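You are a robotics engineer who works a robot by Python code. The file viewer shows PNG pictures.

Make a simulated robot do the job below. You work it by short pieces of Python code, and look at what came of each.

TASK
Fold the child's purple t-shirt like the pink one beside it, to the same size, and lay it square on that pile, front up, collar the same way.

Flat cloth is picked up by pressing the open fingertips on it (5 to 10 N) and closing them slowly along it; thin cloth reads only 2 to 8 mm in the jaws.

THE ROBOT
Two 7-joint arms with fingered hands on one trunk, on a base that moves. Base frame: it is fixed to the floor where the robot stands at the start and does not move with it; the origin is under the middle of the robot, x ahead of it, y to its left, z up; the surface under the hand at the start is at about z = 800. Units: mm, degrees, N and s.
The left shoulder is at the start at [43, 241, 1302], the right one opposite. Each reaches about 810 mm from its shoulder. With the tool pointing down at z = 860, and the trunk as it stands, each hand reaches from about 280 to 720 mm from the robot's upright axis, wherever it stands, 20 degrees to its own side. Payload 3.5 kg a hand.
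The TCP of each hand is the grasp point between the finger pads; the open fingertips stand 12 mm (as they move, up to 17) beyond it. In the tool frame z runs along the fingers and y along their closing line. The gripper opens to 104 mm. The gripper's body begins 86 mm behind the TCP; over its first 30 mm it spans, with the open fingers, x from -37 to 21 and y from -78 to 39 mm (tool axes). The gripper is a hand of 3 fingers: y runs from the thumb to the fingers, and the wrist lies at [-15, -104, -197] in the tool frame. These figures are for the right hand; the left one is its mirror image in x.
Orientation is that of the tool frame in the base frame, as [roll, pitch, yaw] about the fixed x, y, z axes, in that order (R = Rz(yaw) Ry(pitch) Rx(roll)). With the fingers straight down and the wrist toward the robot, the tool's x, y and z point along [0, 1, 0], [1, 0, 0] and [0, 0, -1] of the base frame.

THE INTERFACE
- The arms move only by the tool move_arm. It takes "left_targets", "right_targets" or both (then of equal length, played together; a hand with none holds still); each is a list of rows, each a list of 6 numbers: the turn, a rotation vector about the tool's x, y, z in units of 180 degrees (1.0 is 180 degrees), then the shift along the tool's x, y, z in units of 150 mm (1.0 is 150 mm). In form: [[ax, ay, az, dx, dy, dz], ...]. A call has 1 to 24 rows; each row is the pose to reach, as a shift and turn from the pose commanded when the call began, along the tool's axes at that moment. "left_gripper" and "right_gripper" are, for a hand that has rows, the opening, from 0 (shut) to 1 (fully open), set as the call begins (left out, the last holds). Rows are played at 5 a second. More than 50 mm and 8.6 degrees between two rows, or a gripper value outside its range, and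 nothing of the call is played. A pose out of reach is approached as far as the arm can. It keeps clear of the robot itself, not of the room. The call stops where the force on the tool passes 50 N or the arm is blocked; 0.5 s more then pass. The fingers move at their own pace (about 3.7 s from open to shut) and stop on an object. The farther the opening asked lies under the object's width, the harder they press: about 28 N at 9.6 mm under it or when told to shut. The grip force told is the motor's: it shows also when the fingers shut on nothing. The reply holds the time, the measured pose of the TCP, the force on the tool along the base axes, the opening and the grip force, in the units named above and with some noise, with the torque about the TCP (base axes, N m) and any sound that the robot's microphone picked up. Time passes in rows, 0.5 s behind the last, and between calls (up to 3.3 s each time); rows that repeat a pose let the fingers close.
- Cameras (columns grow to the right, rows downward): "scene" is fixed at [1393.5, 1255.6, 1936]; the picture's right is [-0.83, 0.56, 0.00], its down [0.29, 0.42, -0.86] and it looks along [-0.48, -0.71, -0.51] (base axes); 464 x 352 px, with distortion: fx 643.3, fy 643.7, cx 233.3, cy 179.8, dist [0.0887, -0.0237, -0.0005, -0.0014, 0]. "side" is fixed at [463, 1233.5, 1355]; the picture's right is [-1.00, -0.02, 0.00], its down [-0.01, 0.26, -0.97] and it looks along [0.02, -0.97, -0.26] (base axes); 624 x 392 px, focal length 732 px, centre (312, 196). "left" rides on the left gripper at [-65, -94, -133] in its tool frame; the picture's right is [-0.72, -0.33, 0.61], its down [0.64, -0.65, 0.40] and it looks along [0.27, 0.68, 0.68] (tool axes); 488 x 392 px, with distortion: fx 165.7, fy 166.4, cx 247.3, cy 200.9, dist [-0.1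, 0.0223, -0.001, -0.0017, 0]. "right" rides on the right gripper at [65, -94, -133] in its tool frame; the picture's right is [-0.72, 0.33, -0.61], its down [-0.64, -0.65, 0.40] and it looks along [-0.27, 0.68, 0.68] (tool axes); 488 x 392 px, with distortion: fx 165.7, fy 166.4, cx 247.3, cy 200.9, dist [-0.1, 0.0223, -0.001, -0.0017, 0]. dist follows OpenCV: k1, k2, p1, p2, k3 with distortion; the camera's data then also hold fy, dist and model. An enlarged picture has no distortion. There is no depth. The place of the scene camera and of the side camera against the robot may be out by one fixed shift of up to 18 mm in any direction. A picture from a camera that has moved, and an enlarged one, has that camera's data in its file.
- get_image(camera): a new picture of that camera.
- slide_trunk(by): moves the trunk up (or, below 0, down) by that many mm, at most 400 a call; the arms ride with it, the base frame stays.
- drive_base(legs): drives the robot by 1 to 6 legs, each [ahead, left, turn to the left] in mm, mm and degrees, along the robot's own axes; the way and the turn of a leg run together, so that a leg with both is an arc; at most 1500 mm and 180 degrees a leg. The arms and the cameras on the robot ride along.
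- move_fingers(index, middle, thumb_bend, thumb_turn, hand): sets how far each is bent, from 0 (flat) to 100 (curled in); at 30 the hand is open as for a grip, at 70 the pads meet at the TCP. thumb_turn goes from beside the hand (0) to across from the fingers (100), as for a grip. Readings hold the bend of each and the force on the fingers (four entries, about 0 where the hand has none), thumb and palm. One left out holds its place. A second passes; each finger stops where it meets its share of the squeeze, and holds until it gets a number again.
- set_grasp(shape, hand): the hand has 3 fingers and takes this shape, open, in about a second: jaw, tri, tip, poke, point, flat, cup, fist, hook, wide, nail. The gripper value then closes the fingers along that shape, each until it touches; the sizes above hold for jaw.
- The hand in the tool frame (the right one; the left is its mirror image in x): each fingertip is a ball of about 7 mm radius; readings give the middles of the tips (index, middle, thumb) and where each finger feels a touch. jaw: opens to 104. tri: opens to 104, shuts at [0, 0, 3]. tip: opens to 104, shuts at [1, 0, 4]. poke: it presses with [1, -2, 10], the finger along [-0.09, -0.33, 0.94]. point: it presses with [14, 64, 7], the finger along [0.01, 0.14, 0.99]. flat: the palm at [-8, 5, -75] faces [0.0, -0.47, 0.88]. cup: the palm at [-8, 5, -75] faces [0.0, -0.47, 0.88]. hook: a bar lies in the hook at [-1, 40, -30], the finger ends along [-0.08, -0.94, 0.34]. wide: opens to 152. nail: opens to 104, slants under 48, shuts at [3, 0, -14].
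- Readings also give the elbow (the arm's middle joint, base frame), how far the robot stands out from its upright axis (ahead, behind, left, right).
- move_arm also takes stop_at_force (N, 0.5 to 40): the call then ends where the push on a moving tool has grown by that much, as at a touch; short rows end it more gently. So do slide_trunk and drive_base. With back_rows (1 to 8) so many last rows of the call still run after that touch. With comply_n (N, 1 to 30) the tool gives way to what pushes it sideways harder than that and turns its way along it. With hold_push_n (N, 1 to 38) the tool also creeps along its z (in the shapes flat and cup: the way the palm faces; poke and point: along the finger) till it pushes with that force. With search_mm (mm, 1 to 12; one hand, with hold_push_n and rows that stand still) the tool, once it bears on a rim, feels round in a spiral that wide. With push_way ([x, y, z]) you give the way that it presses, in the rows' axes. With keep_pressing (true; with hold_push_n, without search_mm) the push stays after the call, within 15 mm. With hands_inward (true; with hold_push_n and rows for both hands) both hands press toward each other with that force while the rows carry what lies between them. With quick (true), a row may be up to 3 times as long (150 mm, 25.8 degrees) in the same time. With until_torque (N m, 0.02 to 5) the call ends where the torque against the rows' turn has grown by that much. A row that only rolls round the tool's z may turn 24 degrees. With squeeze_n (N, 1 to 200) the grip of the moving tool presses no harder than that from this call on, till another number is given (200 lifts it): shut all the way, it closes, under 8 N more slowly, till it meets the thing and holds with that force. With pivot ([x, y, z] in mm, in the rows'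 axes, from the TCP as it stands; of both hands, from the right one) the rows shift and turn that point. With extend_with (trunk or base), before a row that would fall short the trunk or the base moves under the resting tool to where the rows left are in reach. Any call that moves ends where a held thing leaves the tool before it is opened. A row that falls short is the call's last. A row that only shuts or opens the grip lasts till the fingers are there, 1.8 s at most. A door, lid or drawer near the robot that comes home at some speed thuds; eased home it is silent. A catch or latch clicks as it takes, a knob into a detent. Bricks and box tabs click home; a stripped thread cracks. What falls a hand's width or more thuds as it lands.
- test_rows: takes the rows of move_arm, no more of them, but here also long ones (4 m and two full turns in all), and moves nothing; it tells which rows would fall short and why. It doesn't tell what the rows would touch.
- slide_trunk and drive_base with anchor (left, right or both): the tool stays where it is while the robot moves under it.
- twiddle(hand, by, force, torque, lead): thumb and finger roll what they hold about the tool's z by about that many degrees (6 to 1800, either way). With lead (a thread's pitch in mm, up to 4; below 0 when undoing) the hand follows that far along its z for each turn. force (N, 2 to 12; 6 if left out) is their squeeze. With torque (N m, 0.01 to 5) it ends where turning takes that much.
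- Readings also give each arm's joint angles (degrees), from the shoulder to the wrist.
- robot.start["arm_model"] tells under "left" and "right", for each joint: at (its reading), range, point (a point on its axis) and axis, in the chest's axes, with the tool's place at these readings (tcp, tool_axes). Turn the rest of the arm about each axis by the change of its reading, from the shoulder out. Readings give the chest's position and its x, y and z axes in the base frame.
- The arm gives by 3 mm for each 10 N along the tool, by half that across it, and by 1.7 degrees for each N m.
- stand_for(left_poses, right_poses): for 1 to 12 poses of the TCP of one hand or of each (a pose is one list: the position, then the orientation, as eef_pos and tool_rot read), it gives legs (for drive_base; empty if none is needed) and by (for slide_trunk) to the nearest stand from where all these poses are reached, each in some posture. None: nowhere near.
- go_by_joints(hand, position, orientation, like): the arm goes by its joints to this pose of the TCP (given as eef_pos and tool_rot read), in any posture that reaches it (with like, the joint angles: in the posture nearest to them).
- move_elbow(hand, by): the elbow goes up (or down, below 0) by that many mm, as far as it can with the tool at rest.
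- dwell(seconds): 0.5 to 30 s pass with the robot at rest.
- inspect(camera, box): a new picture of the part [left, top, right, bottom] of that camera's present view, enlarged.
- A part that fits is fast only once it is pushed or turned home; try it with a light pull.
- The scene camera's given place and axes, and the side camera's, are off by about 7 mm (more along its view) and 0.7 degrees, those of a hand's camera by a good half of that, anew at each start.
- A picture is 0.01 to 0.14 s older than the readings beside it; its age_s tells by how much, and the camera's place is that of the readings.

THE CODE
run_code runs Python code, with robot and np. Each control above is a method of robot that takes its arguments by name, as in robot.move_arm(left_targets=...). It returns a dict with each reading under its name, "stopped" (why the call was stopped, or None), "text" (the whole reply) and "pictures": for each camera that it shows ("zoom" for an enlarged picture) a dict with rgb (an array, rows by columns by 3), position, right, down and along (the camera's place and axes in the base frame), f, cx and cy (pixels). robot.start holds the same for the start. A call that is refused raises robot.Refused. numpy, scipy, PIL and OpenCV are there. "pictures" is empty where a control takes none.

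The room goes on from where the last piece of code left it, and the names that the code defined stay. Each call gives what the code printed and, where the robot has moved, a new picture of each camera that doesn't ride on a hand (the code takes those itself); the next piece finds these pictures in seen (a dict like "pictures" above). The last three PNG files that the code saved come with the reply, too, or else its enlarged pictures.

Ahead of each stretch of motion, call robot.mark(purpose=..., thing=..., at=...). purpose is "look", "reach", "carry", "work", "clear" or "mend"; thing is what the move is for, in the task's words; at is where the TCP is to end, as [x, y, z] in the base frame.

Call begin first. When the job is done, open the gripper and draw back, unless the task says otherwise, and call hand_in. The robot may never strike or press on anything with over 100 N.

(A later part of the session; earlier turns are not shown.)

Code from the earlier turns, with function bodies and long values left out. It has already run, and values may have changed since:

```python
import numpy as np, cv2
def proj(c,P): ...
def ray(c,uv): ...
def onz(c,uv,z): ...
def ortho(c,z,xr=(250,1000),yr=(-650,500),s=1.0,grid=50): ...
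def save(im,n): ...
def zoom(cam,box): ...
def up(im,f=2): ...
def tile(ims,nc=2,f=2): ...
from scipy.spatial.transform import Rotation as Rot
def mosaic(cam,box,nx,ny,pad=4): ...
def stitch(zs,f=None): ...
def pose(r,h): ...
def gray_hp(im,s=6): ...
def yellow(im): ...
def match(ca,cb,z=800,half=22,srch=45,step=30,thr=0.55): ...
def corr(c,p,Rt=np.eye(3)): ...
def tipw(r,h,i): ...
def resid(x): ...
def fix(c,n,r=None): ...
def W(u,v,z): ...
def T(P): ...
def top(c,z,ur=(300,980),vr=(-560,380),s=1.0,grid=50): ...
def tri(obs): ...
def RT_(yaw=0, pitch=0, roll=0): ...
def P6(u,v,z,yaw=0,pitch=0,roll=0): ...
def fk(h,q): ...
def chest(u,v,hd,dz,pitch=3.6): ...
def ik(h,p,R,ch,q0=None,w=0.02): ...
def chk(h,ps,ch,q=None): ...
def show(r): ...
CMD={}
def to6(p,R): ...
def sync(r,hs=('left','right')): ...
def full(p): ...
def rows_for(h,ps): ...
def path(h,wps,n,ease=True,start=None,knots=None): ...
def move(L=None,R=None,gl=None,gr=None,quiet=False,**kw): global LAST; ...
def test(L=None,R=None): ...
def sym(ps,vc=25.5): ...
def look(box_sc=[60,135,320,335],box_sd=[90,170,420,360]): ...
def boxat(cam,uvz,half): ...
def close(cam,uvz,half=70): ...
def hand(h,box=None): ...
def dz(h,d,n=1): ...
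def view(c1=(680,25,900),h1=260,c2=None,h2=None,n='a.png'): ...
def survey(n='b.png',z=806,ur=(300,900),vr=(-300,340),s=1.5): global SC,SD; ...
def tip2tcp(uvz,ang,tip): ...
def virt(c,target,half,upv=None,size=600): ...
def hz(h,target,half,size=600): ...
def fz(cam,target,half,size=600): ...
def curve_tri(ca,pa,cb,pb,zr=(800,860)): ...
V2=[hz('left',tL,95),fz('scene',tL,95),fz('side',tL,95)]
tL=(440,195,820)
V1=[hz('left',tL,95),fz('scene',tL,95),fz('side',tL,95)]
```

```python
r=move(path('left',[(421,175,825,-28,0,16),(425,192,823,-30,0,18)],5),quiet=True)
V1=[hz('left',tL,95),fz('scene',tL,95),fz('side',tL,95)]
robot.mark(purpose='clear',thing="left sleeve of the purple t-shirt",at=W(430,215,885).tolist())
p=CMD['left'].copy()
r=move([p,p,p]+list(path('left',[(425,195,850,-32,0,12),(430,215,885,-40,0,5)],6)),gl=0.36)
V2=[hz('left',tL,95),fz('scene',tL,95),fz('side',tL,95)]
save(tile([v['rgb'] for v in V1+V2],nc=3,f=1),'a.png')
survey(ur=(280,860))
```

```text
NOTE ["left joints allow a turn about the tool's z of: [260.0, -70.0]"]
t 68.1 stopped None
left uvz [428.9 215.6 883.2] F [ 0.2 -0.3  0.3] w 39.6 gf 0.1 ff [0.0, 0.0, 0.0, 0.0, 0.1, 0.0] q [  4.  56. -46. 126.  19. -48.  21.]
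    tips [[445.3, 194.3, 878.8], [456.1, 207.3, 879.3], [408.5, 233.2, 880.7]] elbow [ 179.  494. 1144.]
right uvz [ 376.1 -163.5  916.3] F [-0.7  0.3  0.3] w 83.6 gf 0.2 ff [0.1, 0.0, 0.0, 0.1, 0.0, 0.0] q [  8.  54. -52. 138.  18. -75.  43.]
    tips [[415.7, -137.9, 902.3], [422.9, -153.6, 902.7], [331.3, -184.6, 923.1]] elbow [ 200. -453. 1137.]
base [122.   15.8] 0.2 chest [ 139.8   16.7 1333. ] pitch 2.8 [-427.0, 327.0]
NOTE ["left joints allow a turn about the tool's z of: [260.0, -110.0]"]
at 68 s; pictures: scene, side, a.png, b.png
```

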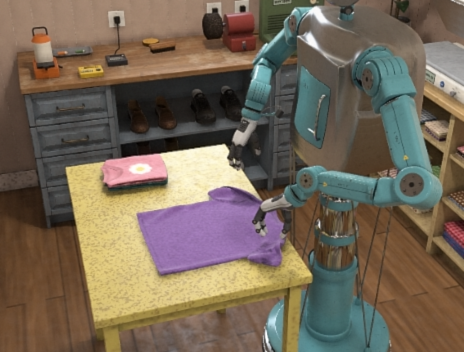

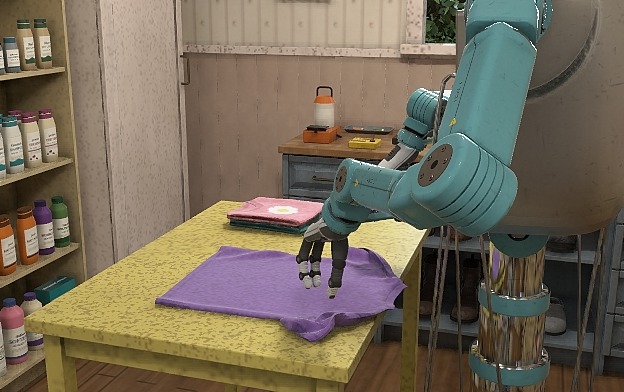

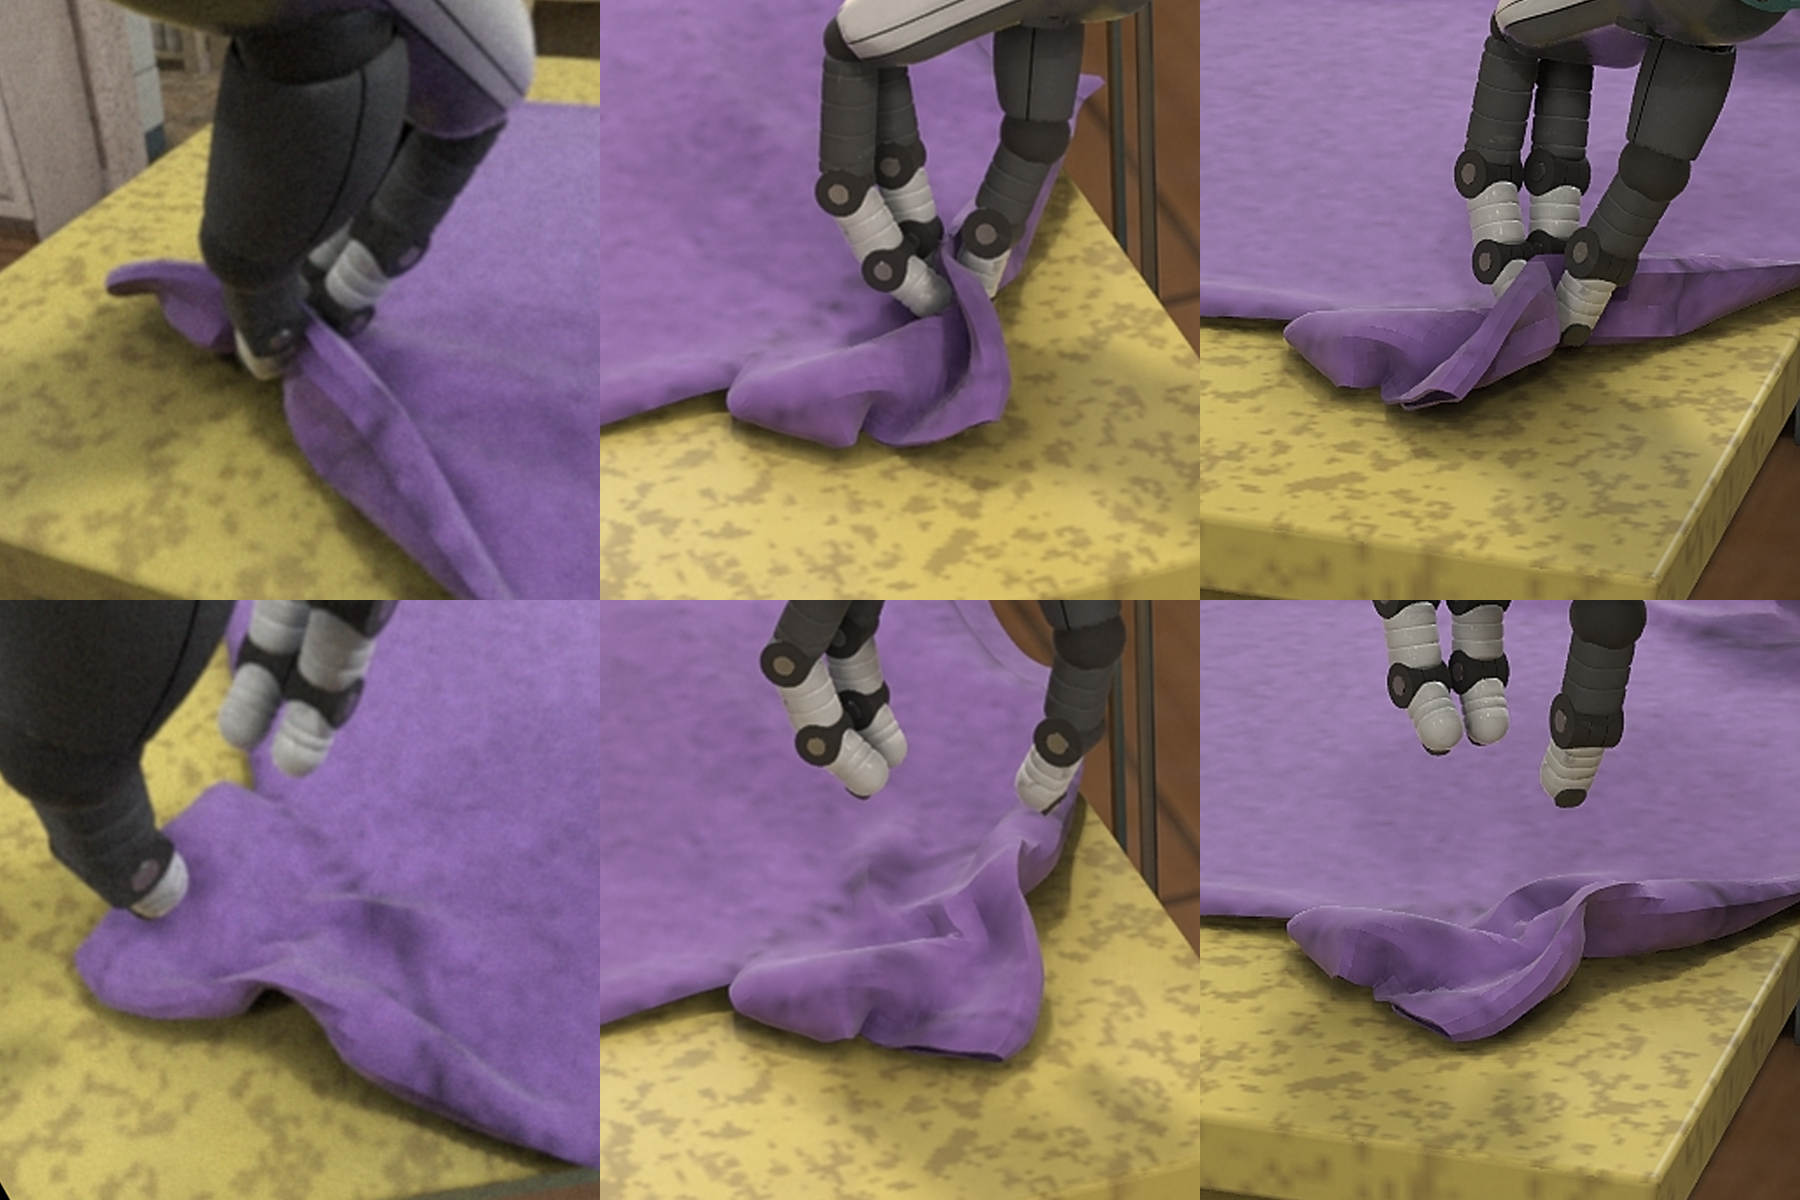

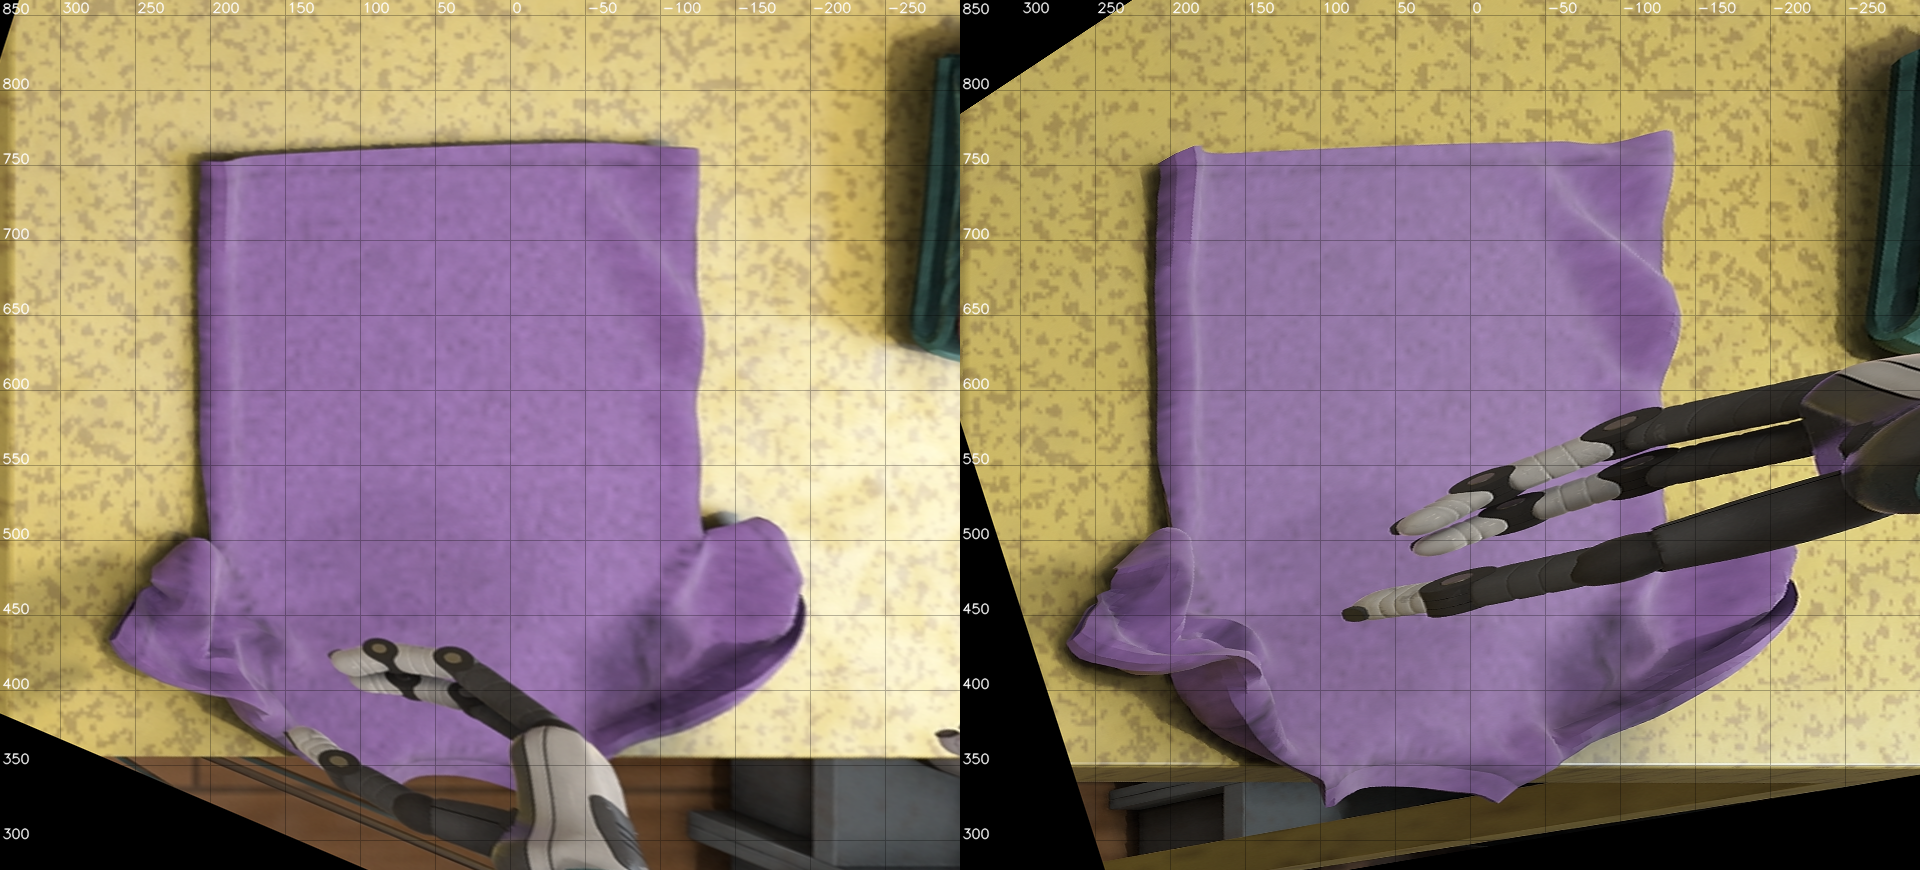

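```python
robot.mark(purpose='reach',thing="left sleeve of the purple t-shirt",at=W(453,242,813).tolist())
test([(445,235,860,-85,0,0),(453,242,813,-110,0,0),(455,215,865,-103,0,0),(455,165,905,-92,0,0),(455,110,915,-83,5,0),(455,60,885,-73,15,0),(455,28,825,-65,25,0)])
r=move(path('left',[(443,233,872,-78,0,2),(453,242,845,-110,0,0),(453,242,826,-110,0,0)],13),gl=0.4)
tL=(455,235,812)
V1=[hz('left',tL,70),fz('scene',tL,70),fz('side',tL,70)]
save(tile([v['rgb'] for v in V1],nc=3,f=1),'a.png')
```

```text
every row is in reach
left fingertips at the last pose, as now bent (base frame): [[442.0, -127.0, 830.0], [458.0, -125.0, 830.0], [440.0, -78.0, 808.0]]
Traceback (most recent call last):
  File "code37", line 4, in <module>
    r=move(path('left',[(443,233,872,-78,0,2),(453,242,845,-110,0,0),(453,242,826,-110,0,0)],13),gl=0.4)
  File "code10", line 31, in move
    r=robot.move_arm(**a,**kw); LAST=r
Refused: row 8 steps farther than a row can; nothing moved
at 68 s; pictures: scene, side
```

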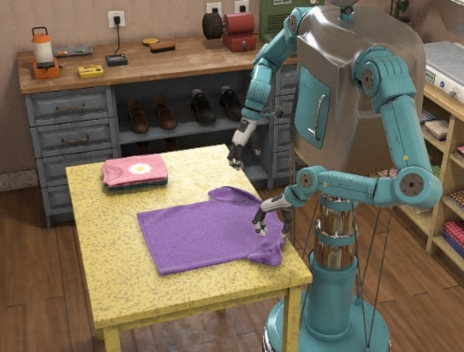

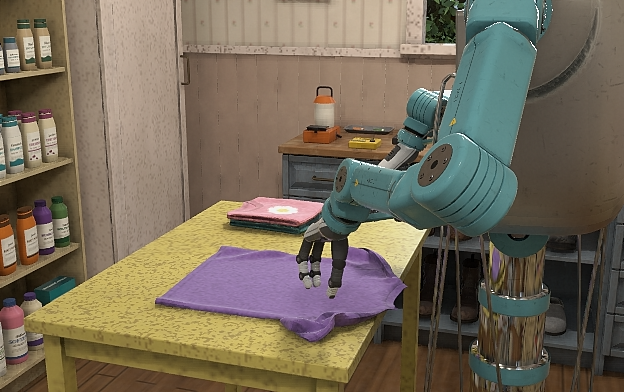

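```python
def stepok(h,ps,start=None):
    P=[CMD[h] if start is None else full(start)]+[full(p) for p in ps]
    for a,b in zip(P[:-1],P[1:]):
        if np.linalg.norm(a[:3]-b[:3])>48 or np.degrees(Rot.from_matrix(RT_(*a[3:]).T@RT_(*b[3:])).magnitude())>8.3: return False
    return True
def go(L=None,R=None,n=6,knots=None,**kw):
    while True:
        a=None if L is None else path('left',L,n,knots=knots); b=None if R is None else path('right',R,n,knots=knots)
        if (a is None or stepok('left',a)) and (b is None or stepok('right',b)): break
        n+=1
    assert n<=24,n
    return move(a,b,**kw)
r=go([(443,233,872,-78,0,2),(453,242,845,-110,0,0),(453,242,826,-110,0,0)],n=13,gl=0.4)
tL=(455,235,812)
V1=[hz('left',tL,70),fz('scene',tL,70),fz('side',tL,70)]
save(tile([v['rgb'] for v in V1],nc=3,f=1),'a.png')
```

```text
t 71.5 stopped None
left uvz [451.9 242.6 823.8] F [-0.8  0.8  0.6] w 42.2 gf 0.1 ff [0.0, 0.1, 0.1, 0.0, 0.0, 0.1] q [ 36.  47. -67.  84.  96. -61. -93.]
    tips [[436.0, 219.1, 819.6], [453.0, 212.0, 818.8], [462.3, 270.2, 821.3]] elbow [ 290.  462. 1151.]
right uvz [ 376.2 -163.5  916.3] F [-0.6  0.2  0.2] w 83.6 gf 0.1 ff [0.0, 0.1, 0.0, 0.0, 0.0, 0.1] q [  8.  54. -52. 138.  18. -75.  43.]
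    tips [[415.8, -137.8, 902.3], [423.0, -153.5, 902.7], [331.4, -184.6, 923.1]] elbow [ 200. -453. 1137.]
base [122.   15.8] 0.2 chest [ 139.9   16.8 1333. ] pitch 2.8 [-427.0, 327.0]
NOTE ["left joints allow a turn about the tool's z of: [160.0, -180.0]"]
at 71 s; pictures: scene, side, a.png
```

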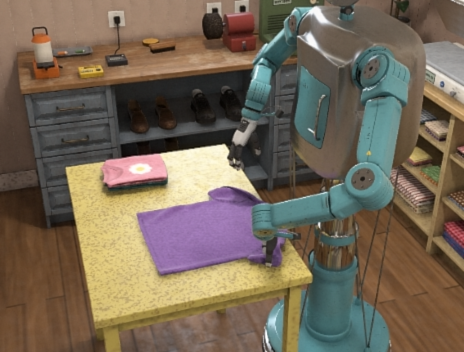

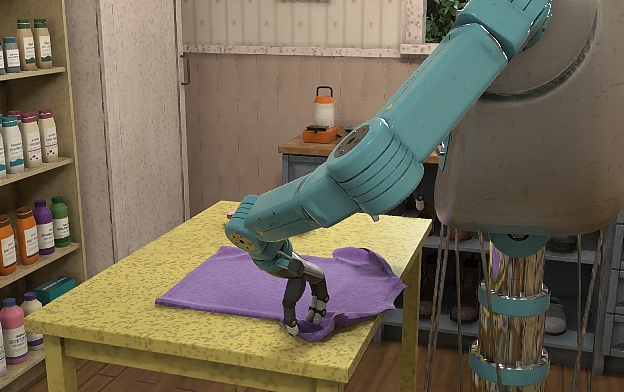

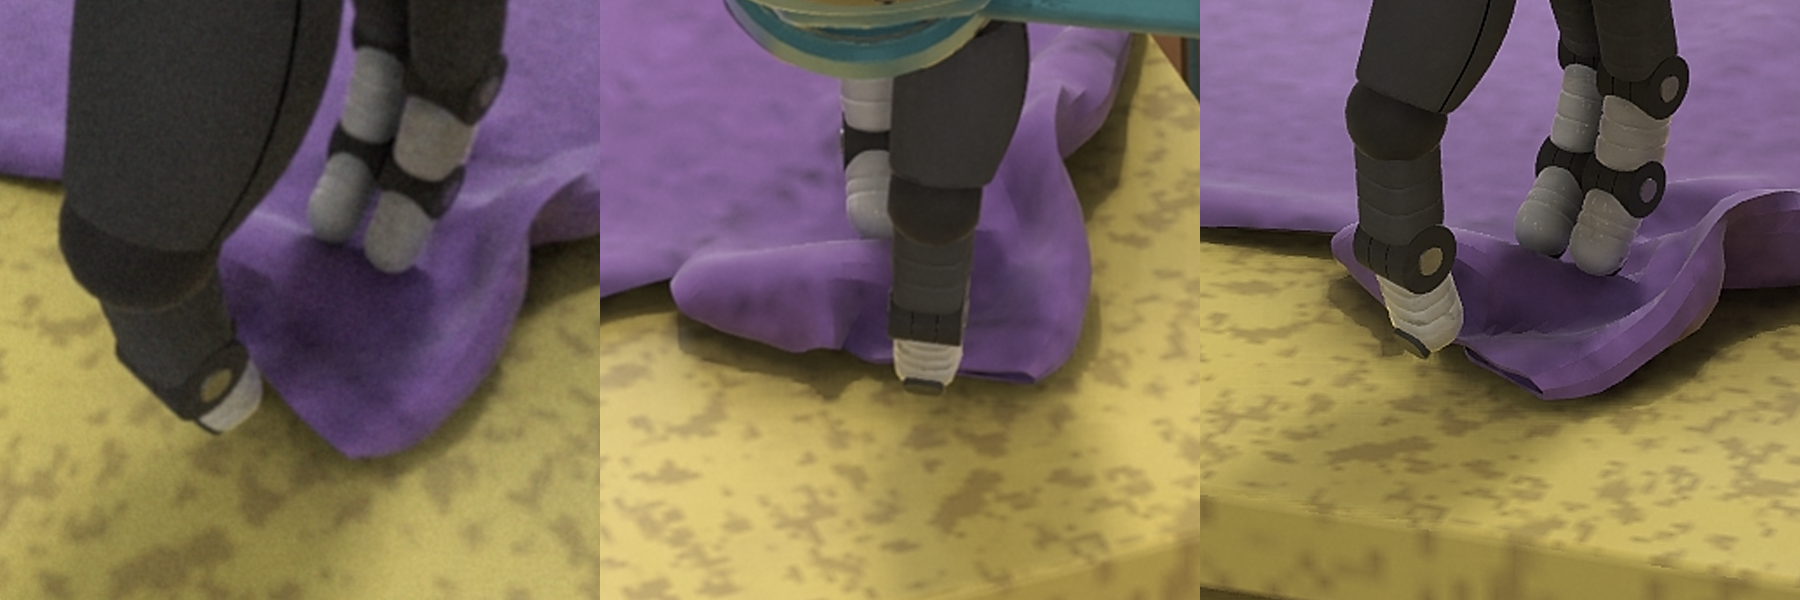

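```python
r=move(dz('left',-7)+dz('left',-11,4),hold_push_n=6,quiet=True)
r=move(dz('left',0,8),gl=0,hold_push_n=6)
V1=[hz('left',tL,70),fz('scene',tL,70),fz('side',tL,70)]
robot.mark(purpose='work',thing="fold in the left side of the purple t-shirt",at=W(455,150,900).tolist())
r=go([(453,232,840,-107,0,0),(455,200,876,-100,0,0),(457,150,900,-92,0,0)],n=9)
tL=(500,170,850)
V2=[hz('left',tL,130),fz('scene',tL,160),fz('side',tL,160)]
save(tile([v['rgb'] for v in V1+V2],nc=3,f=1),'a.png')
```

```text
NOTE ["left joints allow a turn about the tool's z of: [160.0, -170.0]"]
t 76.4 stopped None
left uvz [452.2 242.4 813.3] F [-0.4  0.5  5.4] w 0.0 gf 27.5 ff [0.1, 0.0, 0.0, 0.1, 0.0, 0.1] q [ 36.  46. -67.  81.  96. -61. -95.]
    tips [[445.6, 242.5, 808.8], [464.3, 238.2, 809.1], [456.6, 253.2, 809.1]] elbow [ 290.  457. 1146.]
right uvz [ 376.  -163.5  916.3] F [-0.6  0.2  0.2] w 83.6 gf 0.1 ff [0.1, 0.0, 0.1, 0.1, 0.0, 0.0] q [  8.  54. -52. 138.  18. -75.  43.]
    tips [[415.6, -137.9, 902.3], [422.8, -153.6, 902.7], [331.2, -184.7, 923.1]] elbow [ 200. -453. 1137.]
base [122.   15.8] 0.2 chest [ 139.6   16.6 1333. ] pitch 2.8 [-427.0, 327.0]
NOTE ["left joints allow a turn about the tool's z of: [160.0, -170.0]"]
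t 78.6 stopped None
left uvz [456.4 150.1 897.5] F [0.  0.8 0.3] w 0.0 gf 27.8 ff [0.0, 0.1, 0.0, 0.1, 0.0, 0.0] q [ 38.  47. -67. 106.  78. -54. -49.]
    tips [[450.1, 148.2, 893.0], [468.0, 151.5, 893.0], [457.3, 161.8, 893.4]] elbow [ 297.  460. 1155.]
right uvz [ 376.2 -163.5  916.3] F [-0.5  0.6  0.2] w 83.6 gf 0.0 ff [0.0, 0.0, 0.0, 0.1, 0.1, 0.0] q [  8.  54. -52. 138.  18. -75.  43.]
    tips [[415.8, -137.8, 902.3], [423.0, -153.5, 902.7], [331.4, -184.6, 923.1]] elbow [ 200. -453. 1137.]
base [122.   15.8] 0.2 chest [ 139.9   16.6 1333. ] pitch 2.8 [-427.0, 327.0]
NOTE ["left joints allow a turn about the tool's z of: [180.0, -160.0]"]
at 79 s; pictures: scene, side, a.png
```

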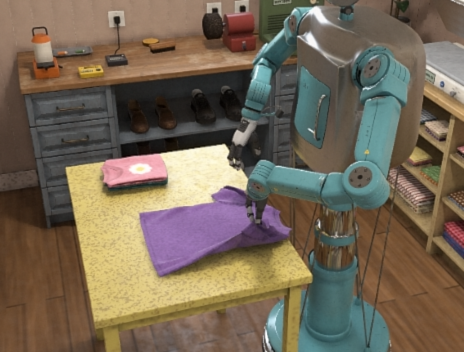

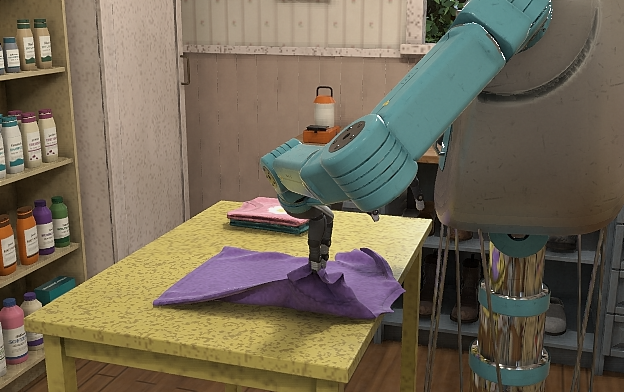

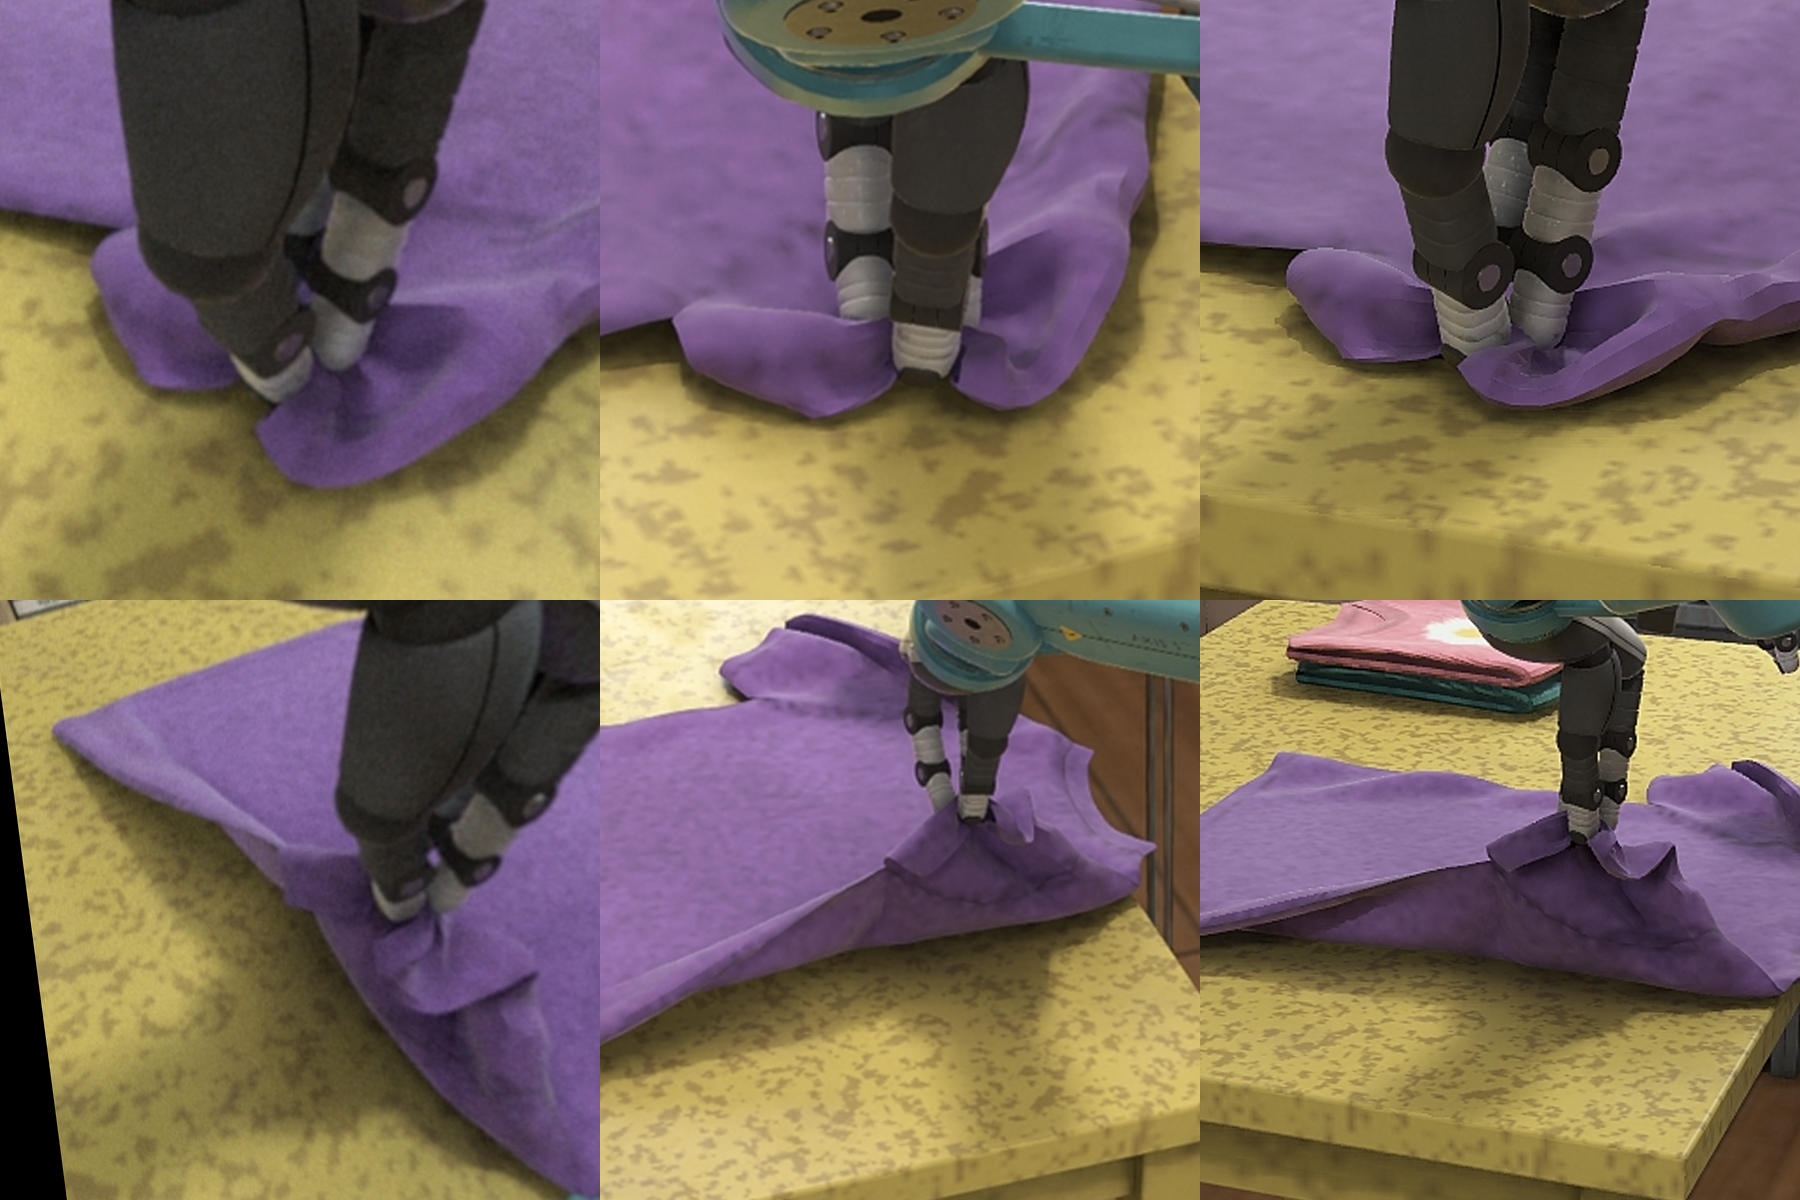

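```python
survey(ur=(280,860))
save(tile([top(hand('right'),804,(280,860),(-300,340),1.5),top(hand('left'),804,(280,860),(-300,340),1.5)],f=1),'a.png')
```

```text
at 85 s; pictures: b.png, a.png
```

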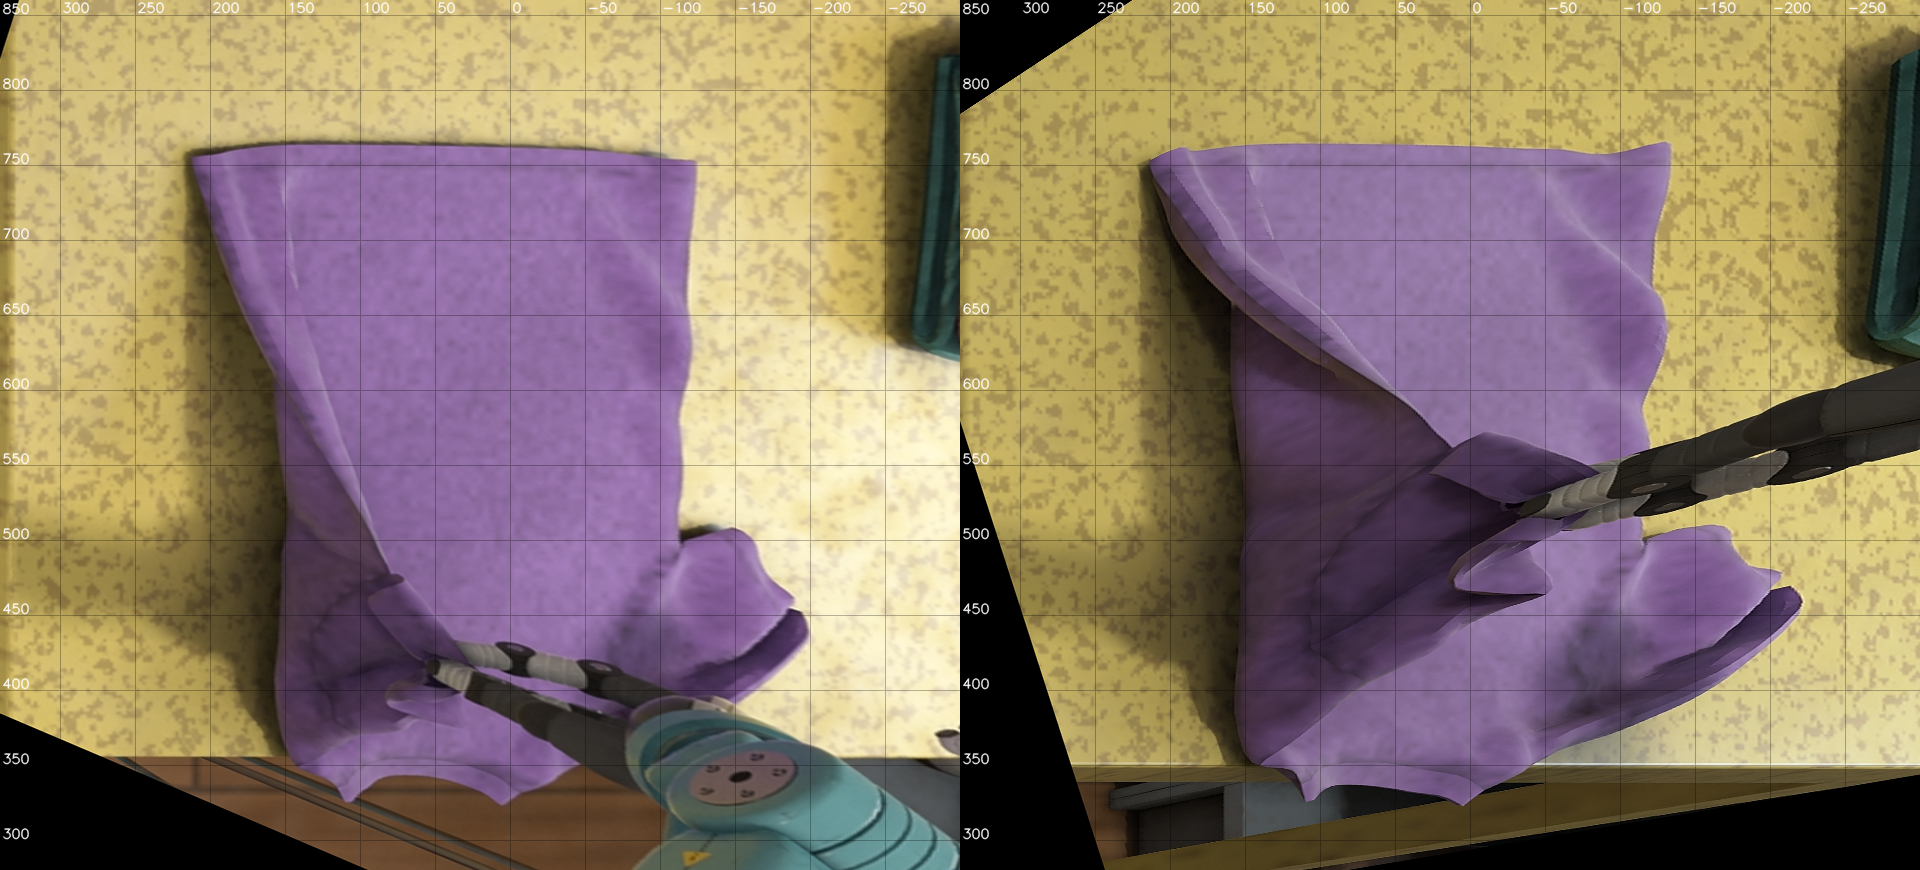

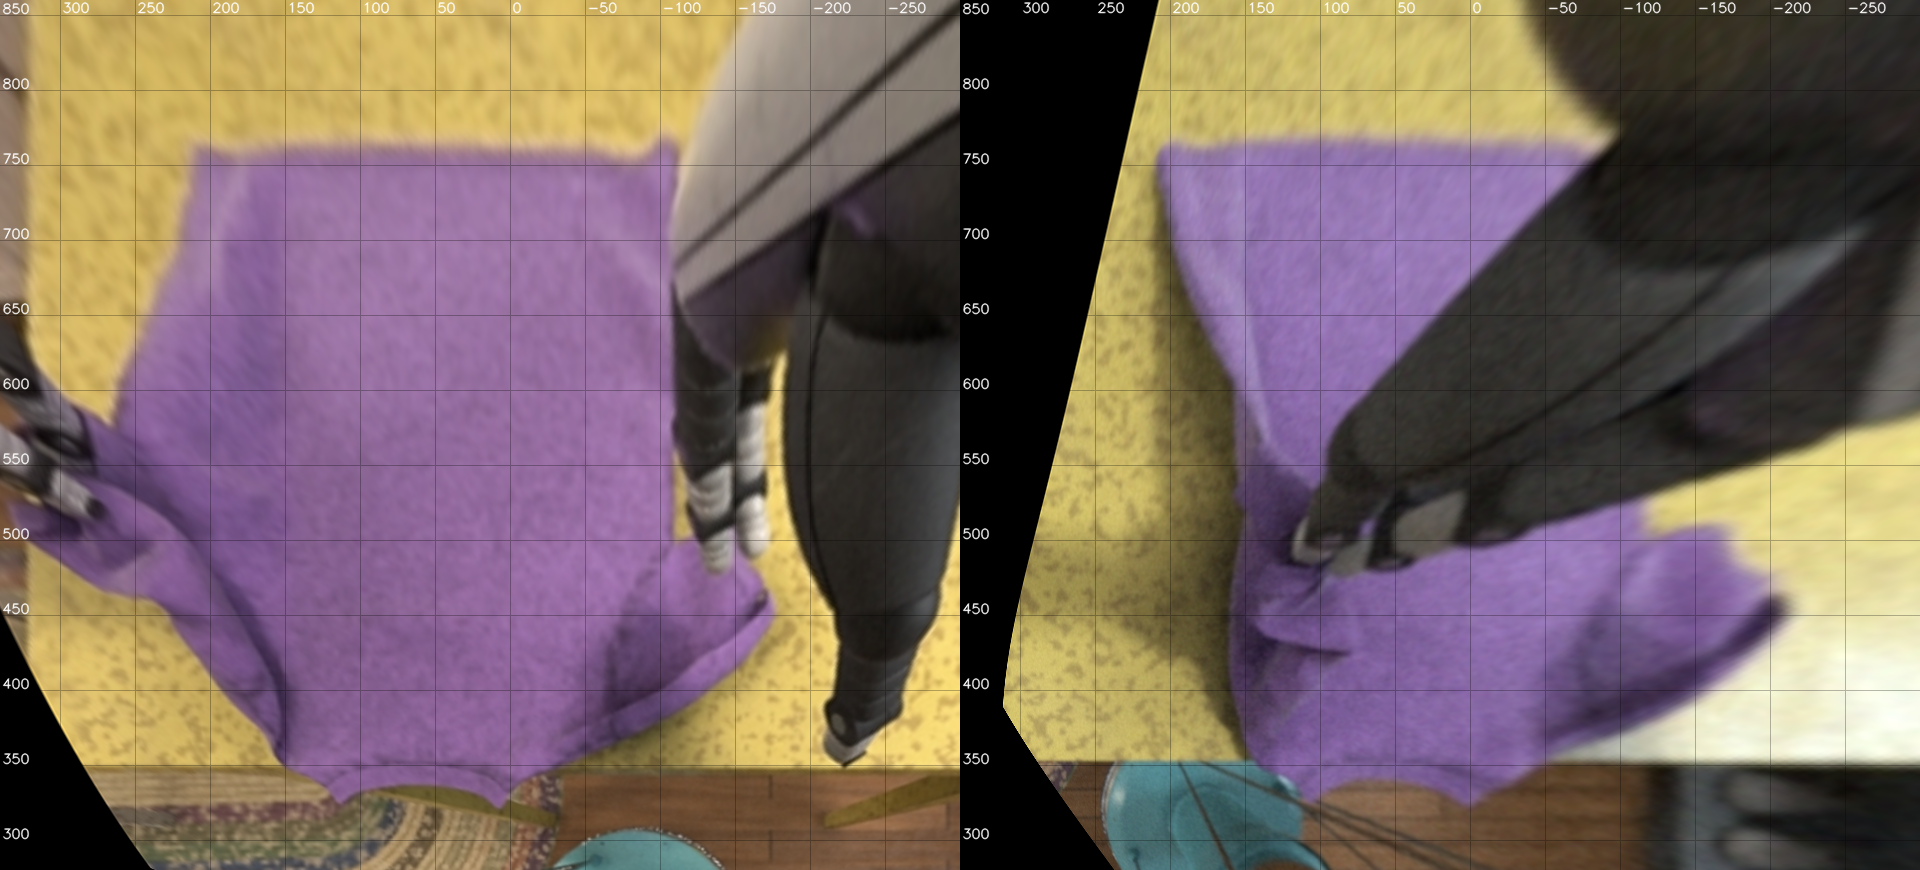

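```python
robot.mark(purpose='work',thing="fold in the left side of the purple t-shirt",at=W(457,57,832).tolist())
r=go([(458,110,891,-85,-8,0),(458,78,866,-78,-17,0),(458,57,832,-72,-25,0)],n=10)
survey(ur=(280,860))
tL=(540,110,820)
V2=[hz('right',tL,200),fz('scene',tL,230),fz('side',tL,230)]
save(tile([v['rgb'] for v in V2],nc=3,f=1),'a.png')
```

```text
t 87.7 stopped None
left uvz [457.   57.4 829.4] F [0.8 0.5 2. ] w 0.0 gf 28.1 ff [0.1, 0.0, 0.0, 0.0, 0.0, 0.0] q [ 41.  17. -77.  88.  42. -72.  -4.]
    tips [[451.1, 55.5, 824.4], [467.0, 64.3, 826.1], [453.7, 69.3, 830.6]] elbow [ 348.  319. 1104.]
right uvz [ 376.3 -163.6  916.3] F [-0.6  0.  -0.2] w 83.6 gf 0.1 ff [0.0, 0.1, 0.0, 0.1, 0.1, 0.0] q [  8.  54. -52. 138.  18. -75.  43.]
    tips [[415.8, -137.9, 902.3], [423.1, -153.6, 902.7], [331.4, -184.7, 923.1]] elbow [ 200. -453. 1137.]
base [122.   15.8] 0.2 chest [ 139.9   16.6 1332.8] pitch 2.8 [-427.0, 327.0]
NOTE ["left joints allow a turn about the tool's z of: [70.0, -100.0]"]
at 88 s; pictures: scene, side, b.png, a.png
```

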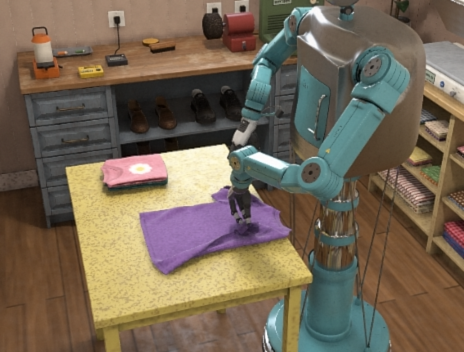

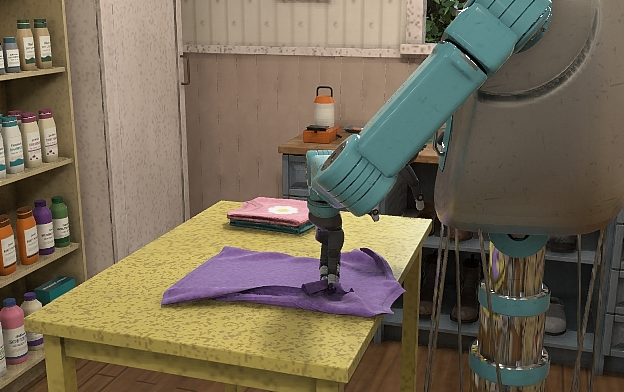

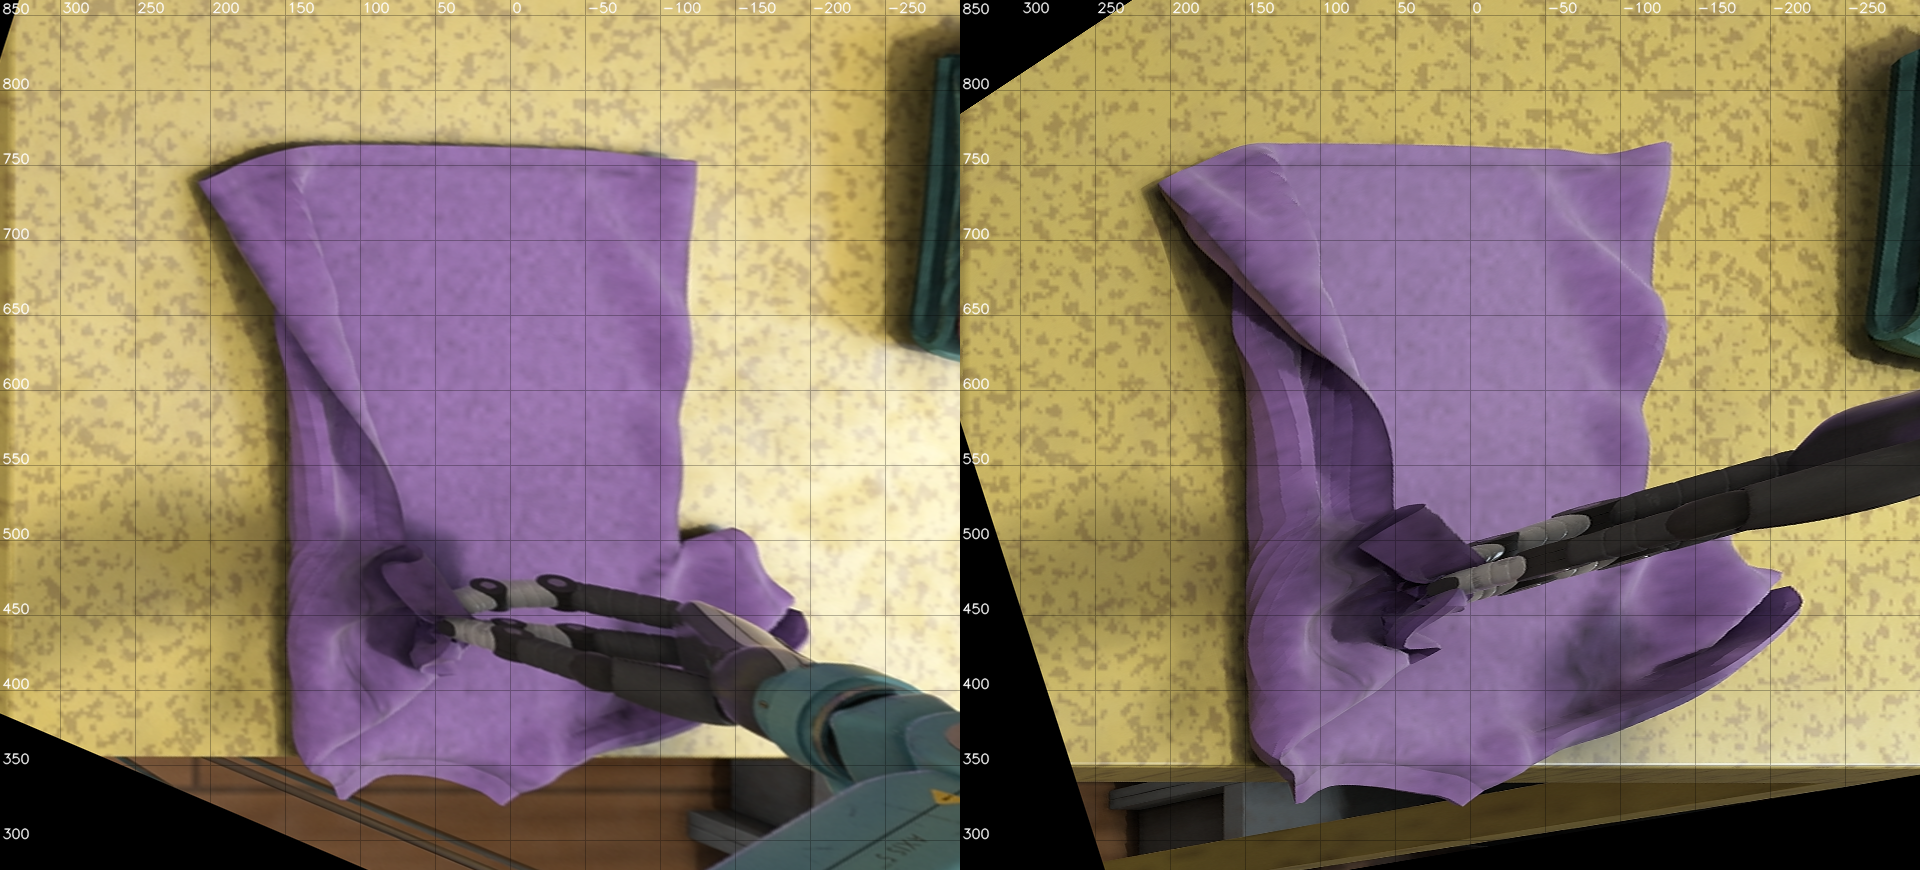

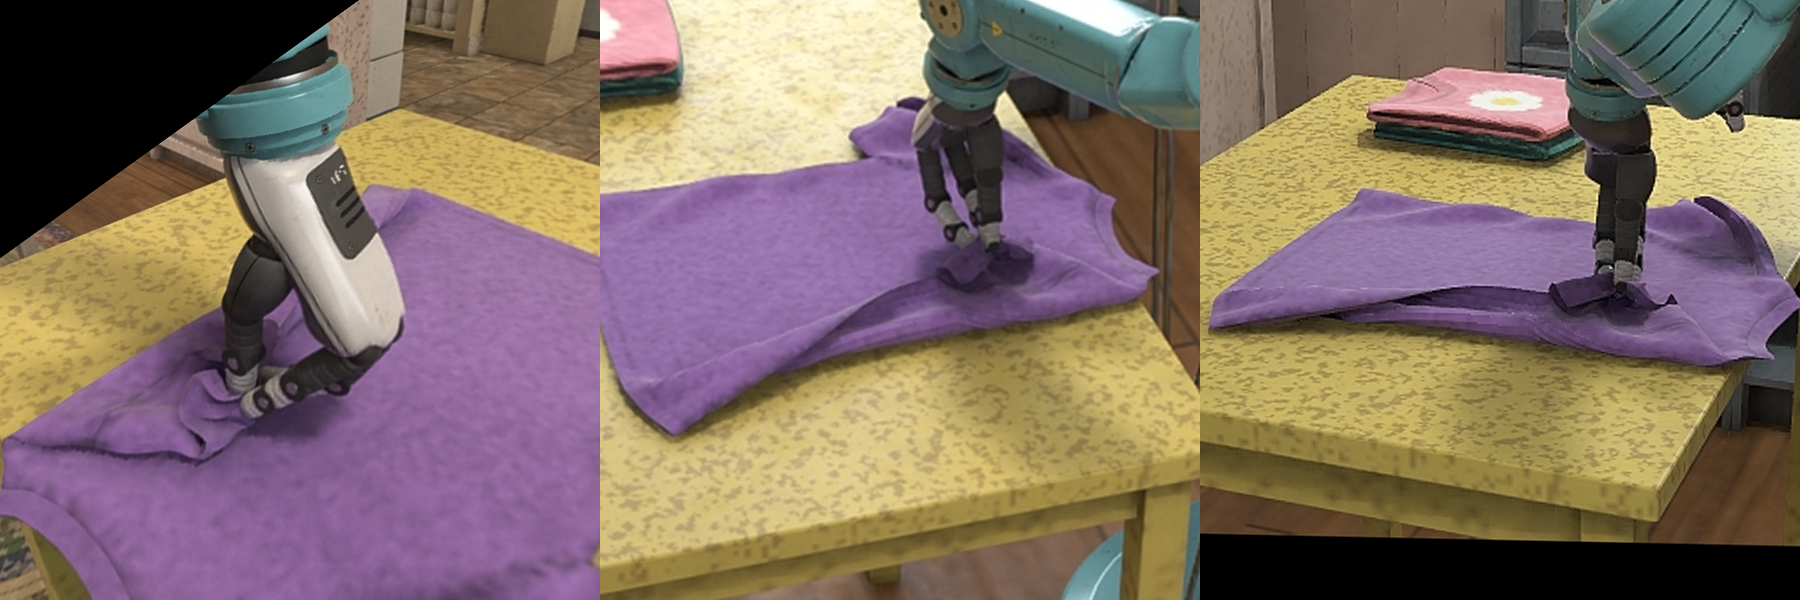

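```python
robot.mark(purpose='clear',thing="left sleeve of the purple t-shirt",at=W(475,45,885).tolist())
p=CMD['left'].copy()
r=move([p,p,p]+list(path('left',[(459,50,845,-72,-24,0),(463,42,868,-70,-20,0),(480,50,890,-66,-14,0)],6)),gl=0.33)
survey(ur=(280,860))
tL=(440,70,815)
V2=[hz('right',tL,100),fz('scene',tL,100),fz('side',tL,100)]
save(tile([v['rgb'] for v in V2],nc=3,f=1),'a.png')
```

```text
t 90.8 stopped None
left uvz [479.3  50.3 887.3] F [0.5 0.4 0.2] w 35.6 gf 0.0 ff [0.0, 0.0, 0.0, 0.0, 0.1, 0.0] q [ 41.  23. -70. 100.  43. -70.   1.]
    tips [[482.6, 27.2, 877.8], [498.3, 34.5, 877.5], [468.8, 73.0, 890.2]] elbow [ 344.  353. 1112.]
right uvz [ 376.2 -163.4  916.3] F [-1.1  0.3  0.4] w 83.6 gf 0.1 ff [0.0, 0.0, 0.0, 0.0, 0.0, 0.0] q [  8.  54. -52. 138.  18. -75.  43.]
    tips [[415.8, -137.7, 902.3], [423.0, -153.4, 902.7], [331.4, -184.5, 923.1]] elbow [ 200. -453. 1137.]
base [122.   15.8] 0.2 chest [ 140.    16.9 1332.8] pitch 2.8 [-427.0, 327.0]
NOTE ["left joints allow a turn about the tool's z of: [110.0, -100.0]"]
at 91 s; pictures: scene, side, b.png, a.png
```

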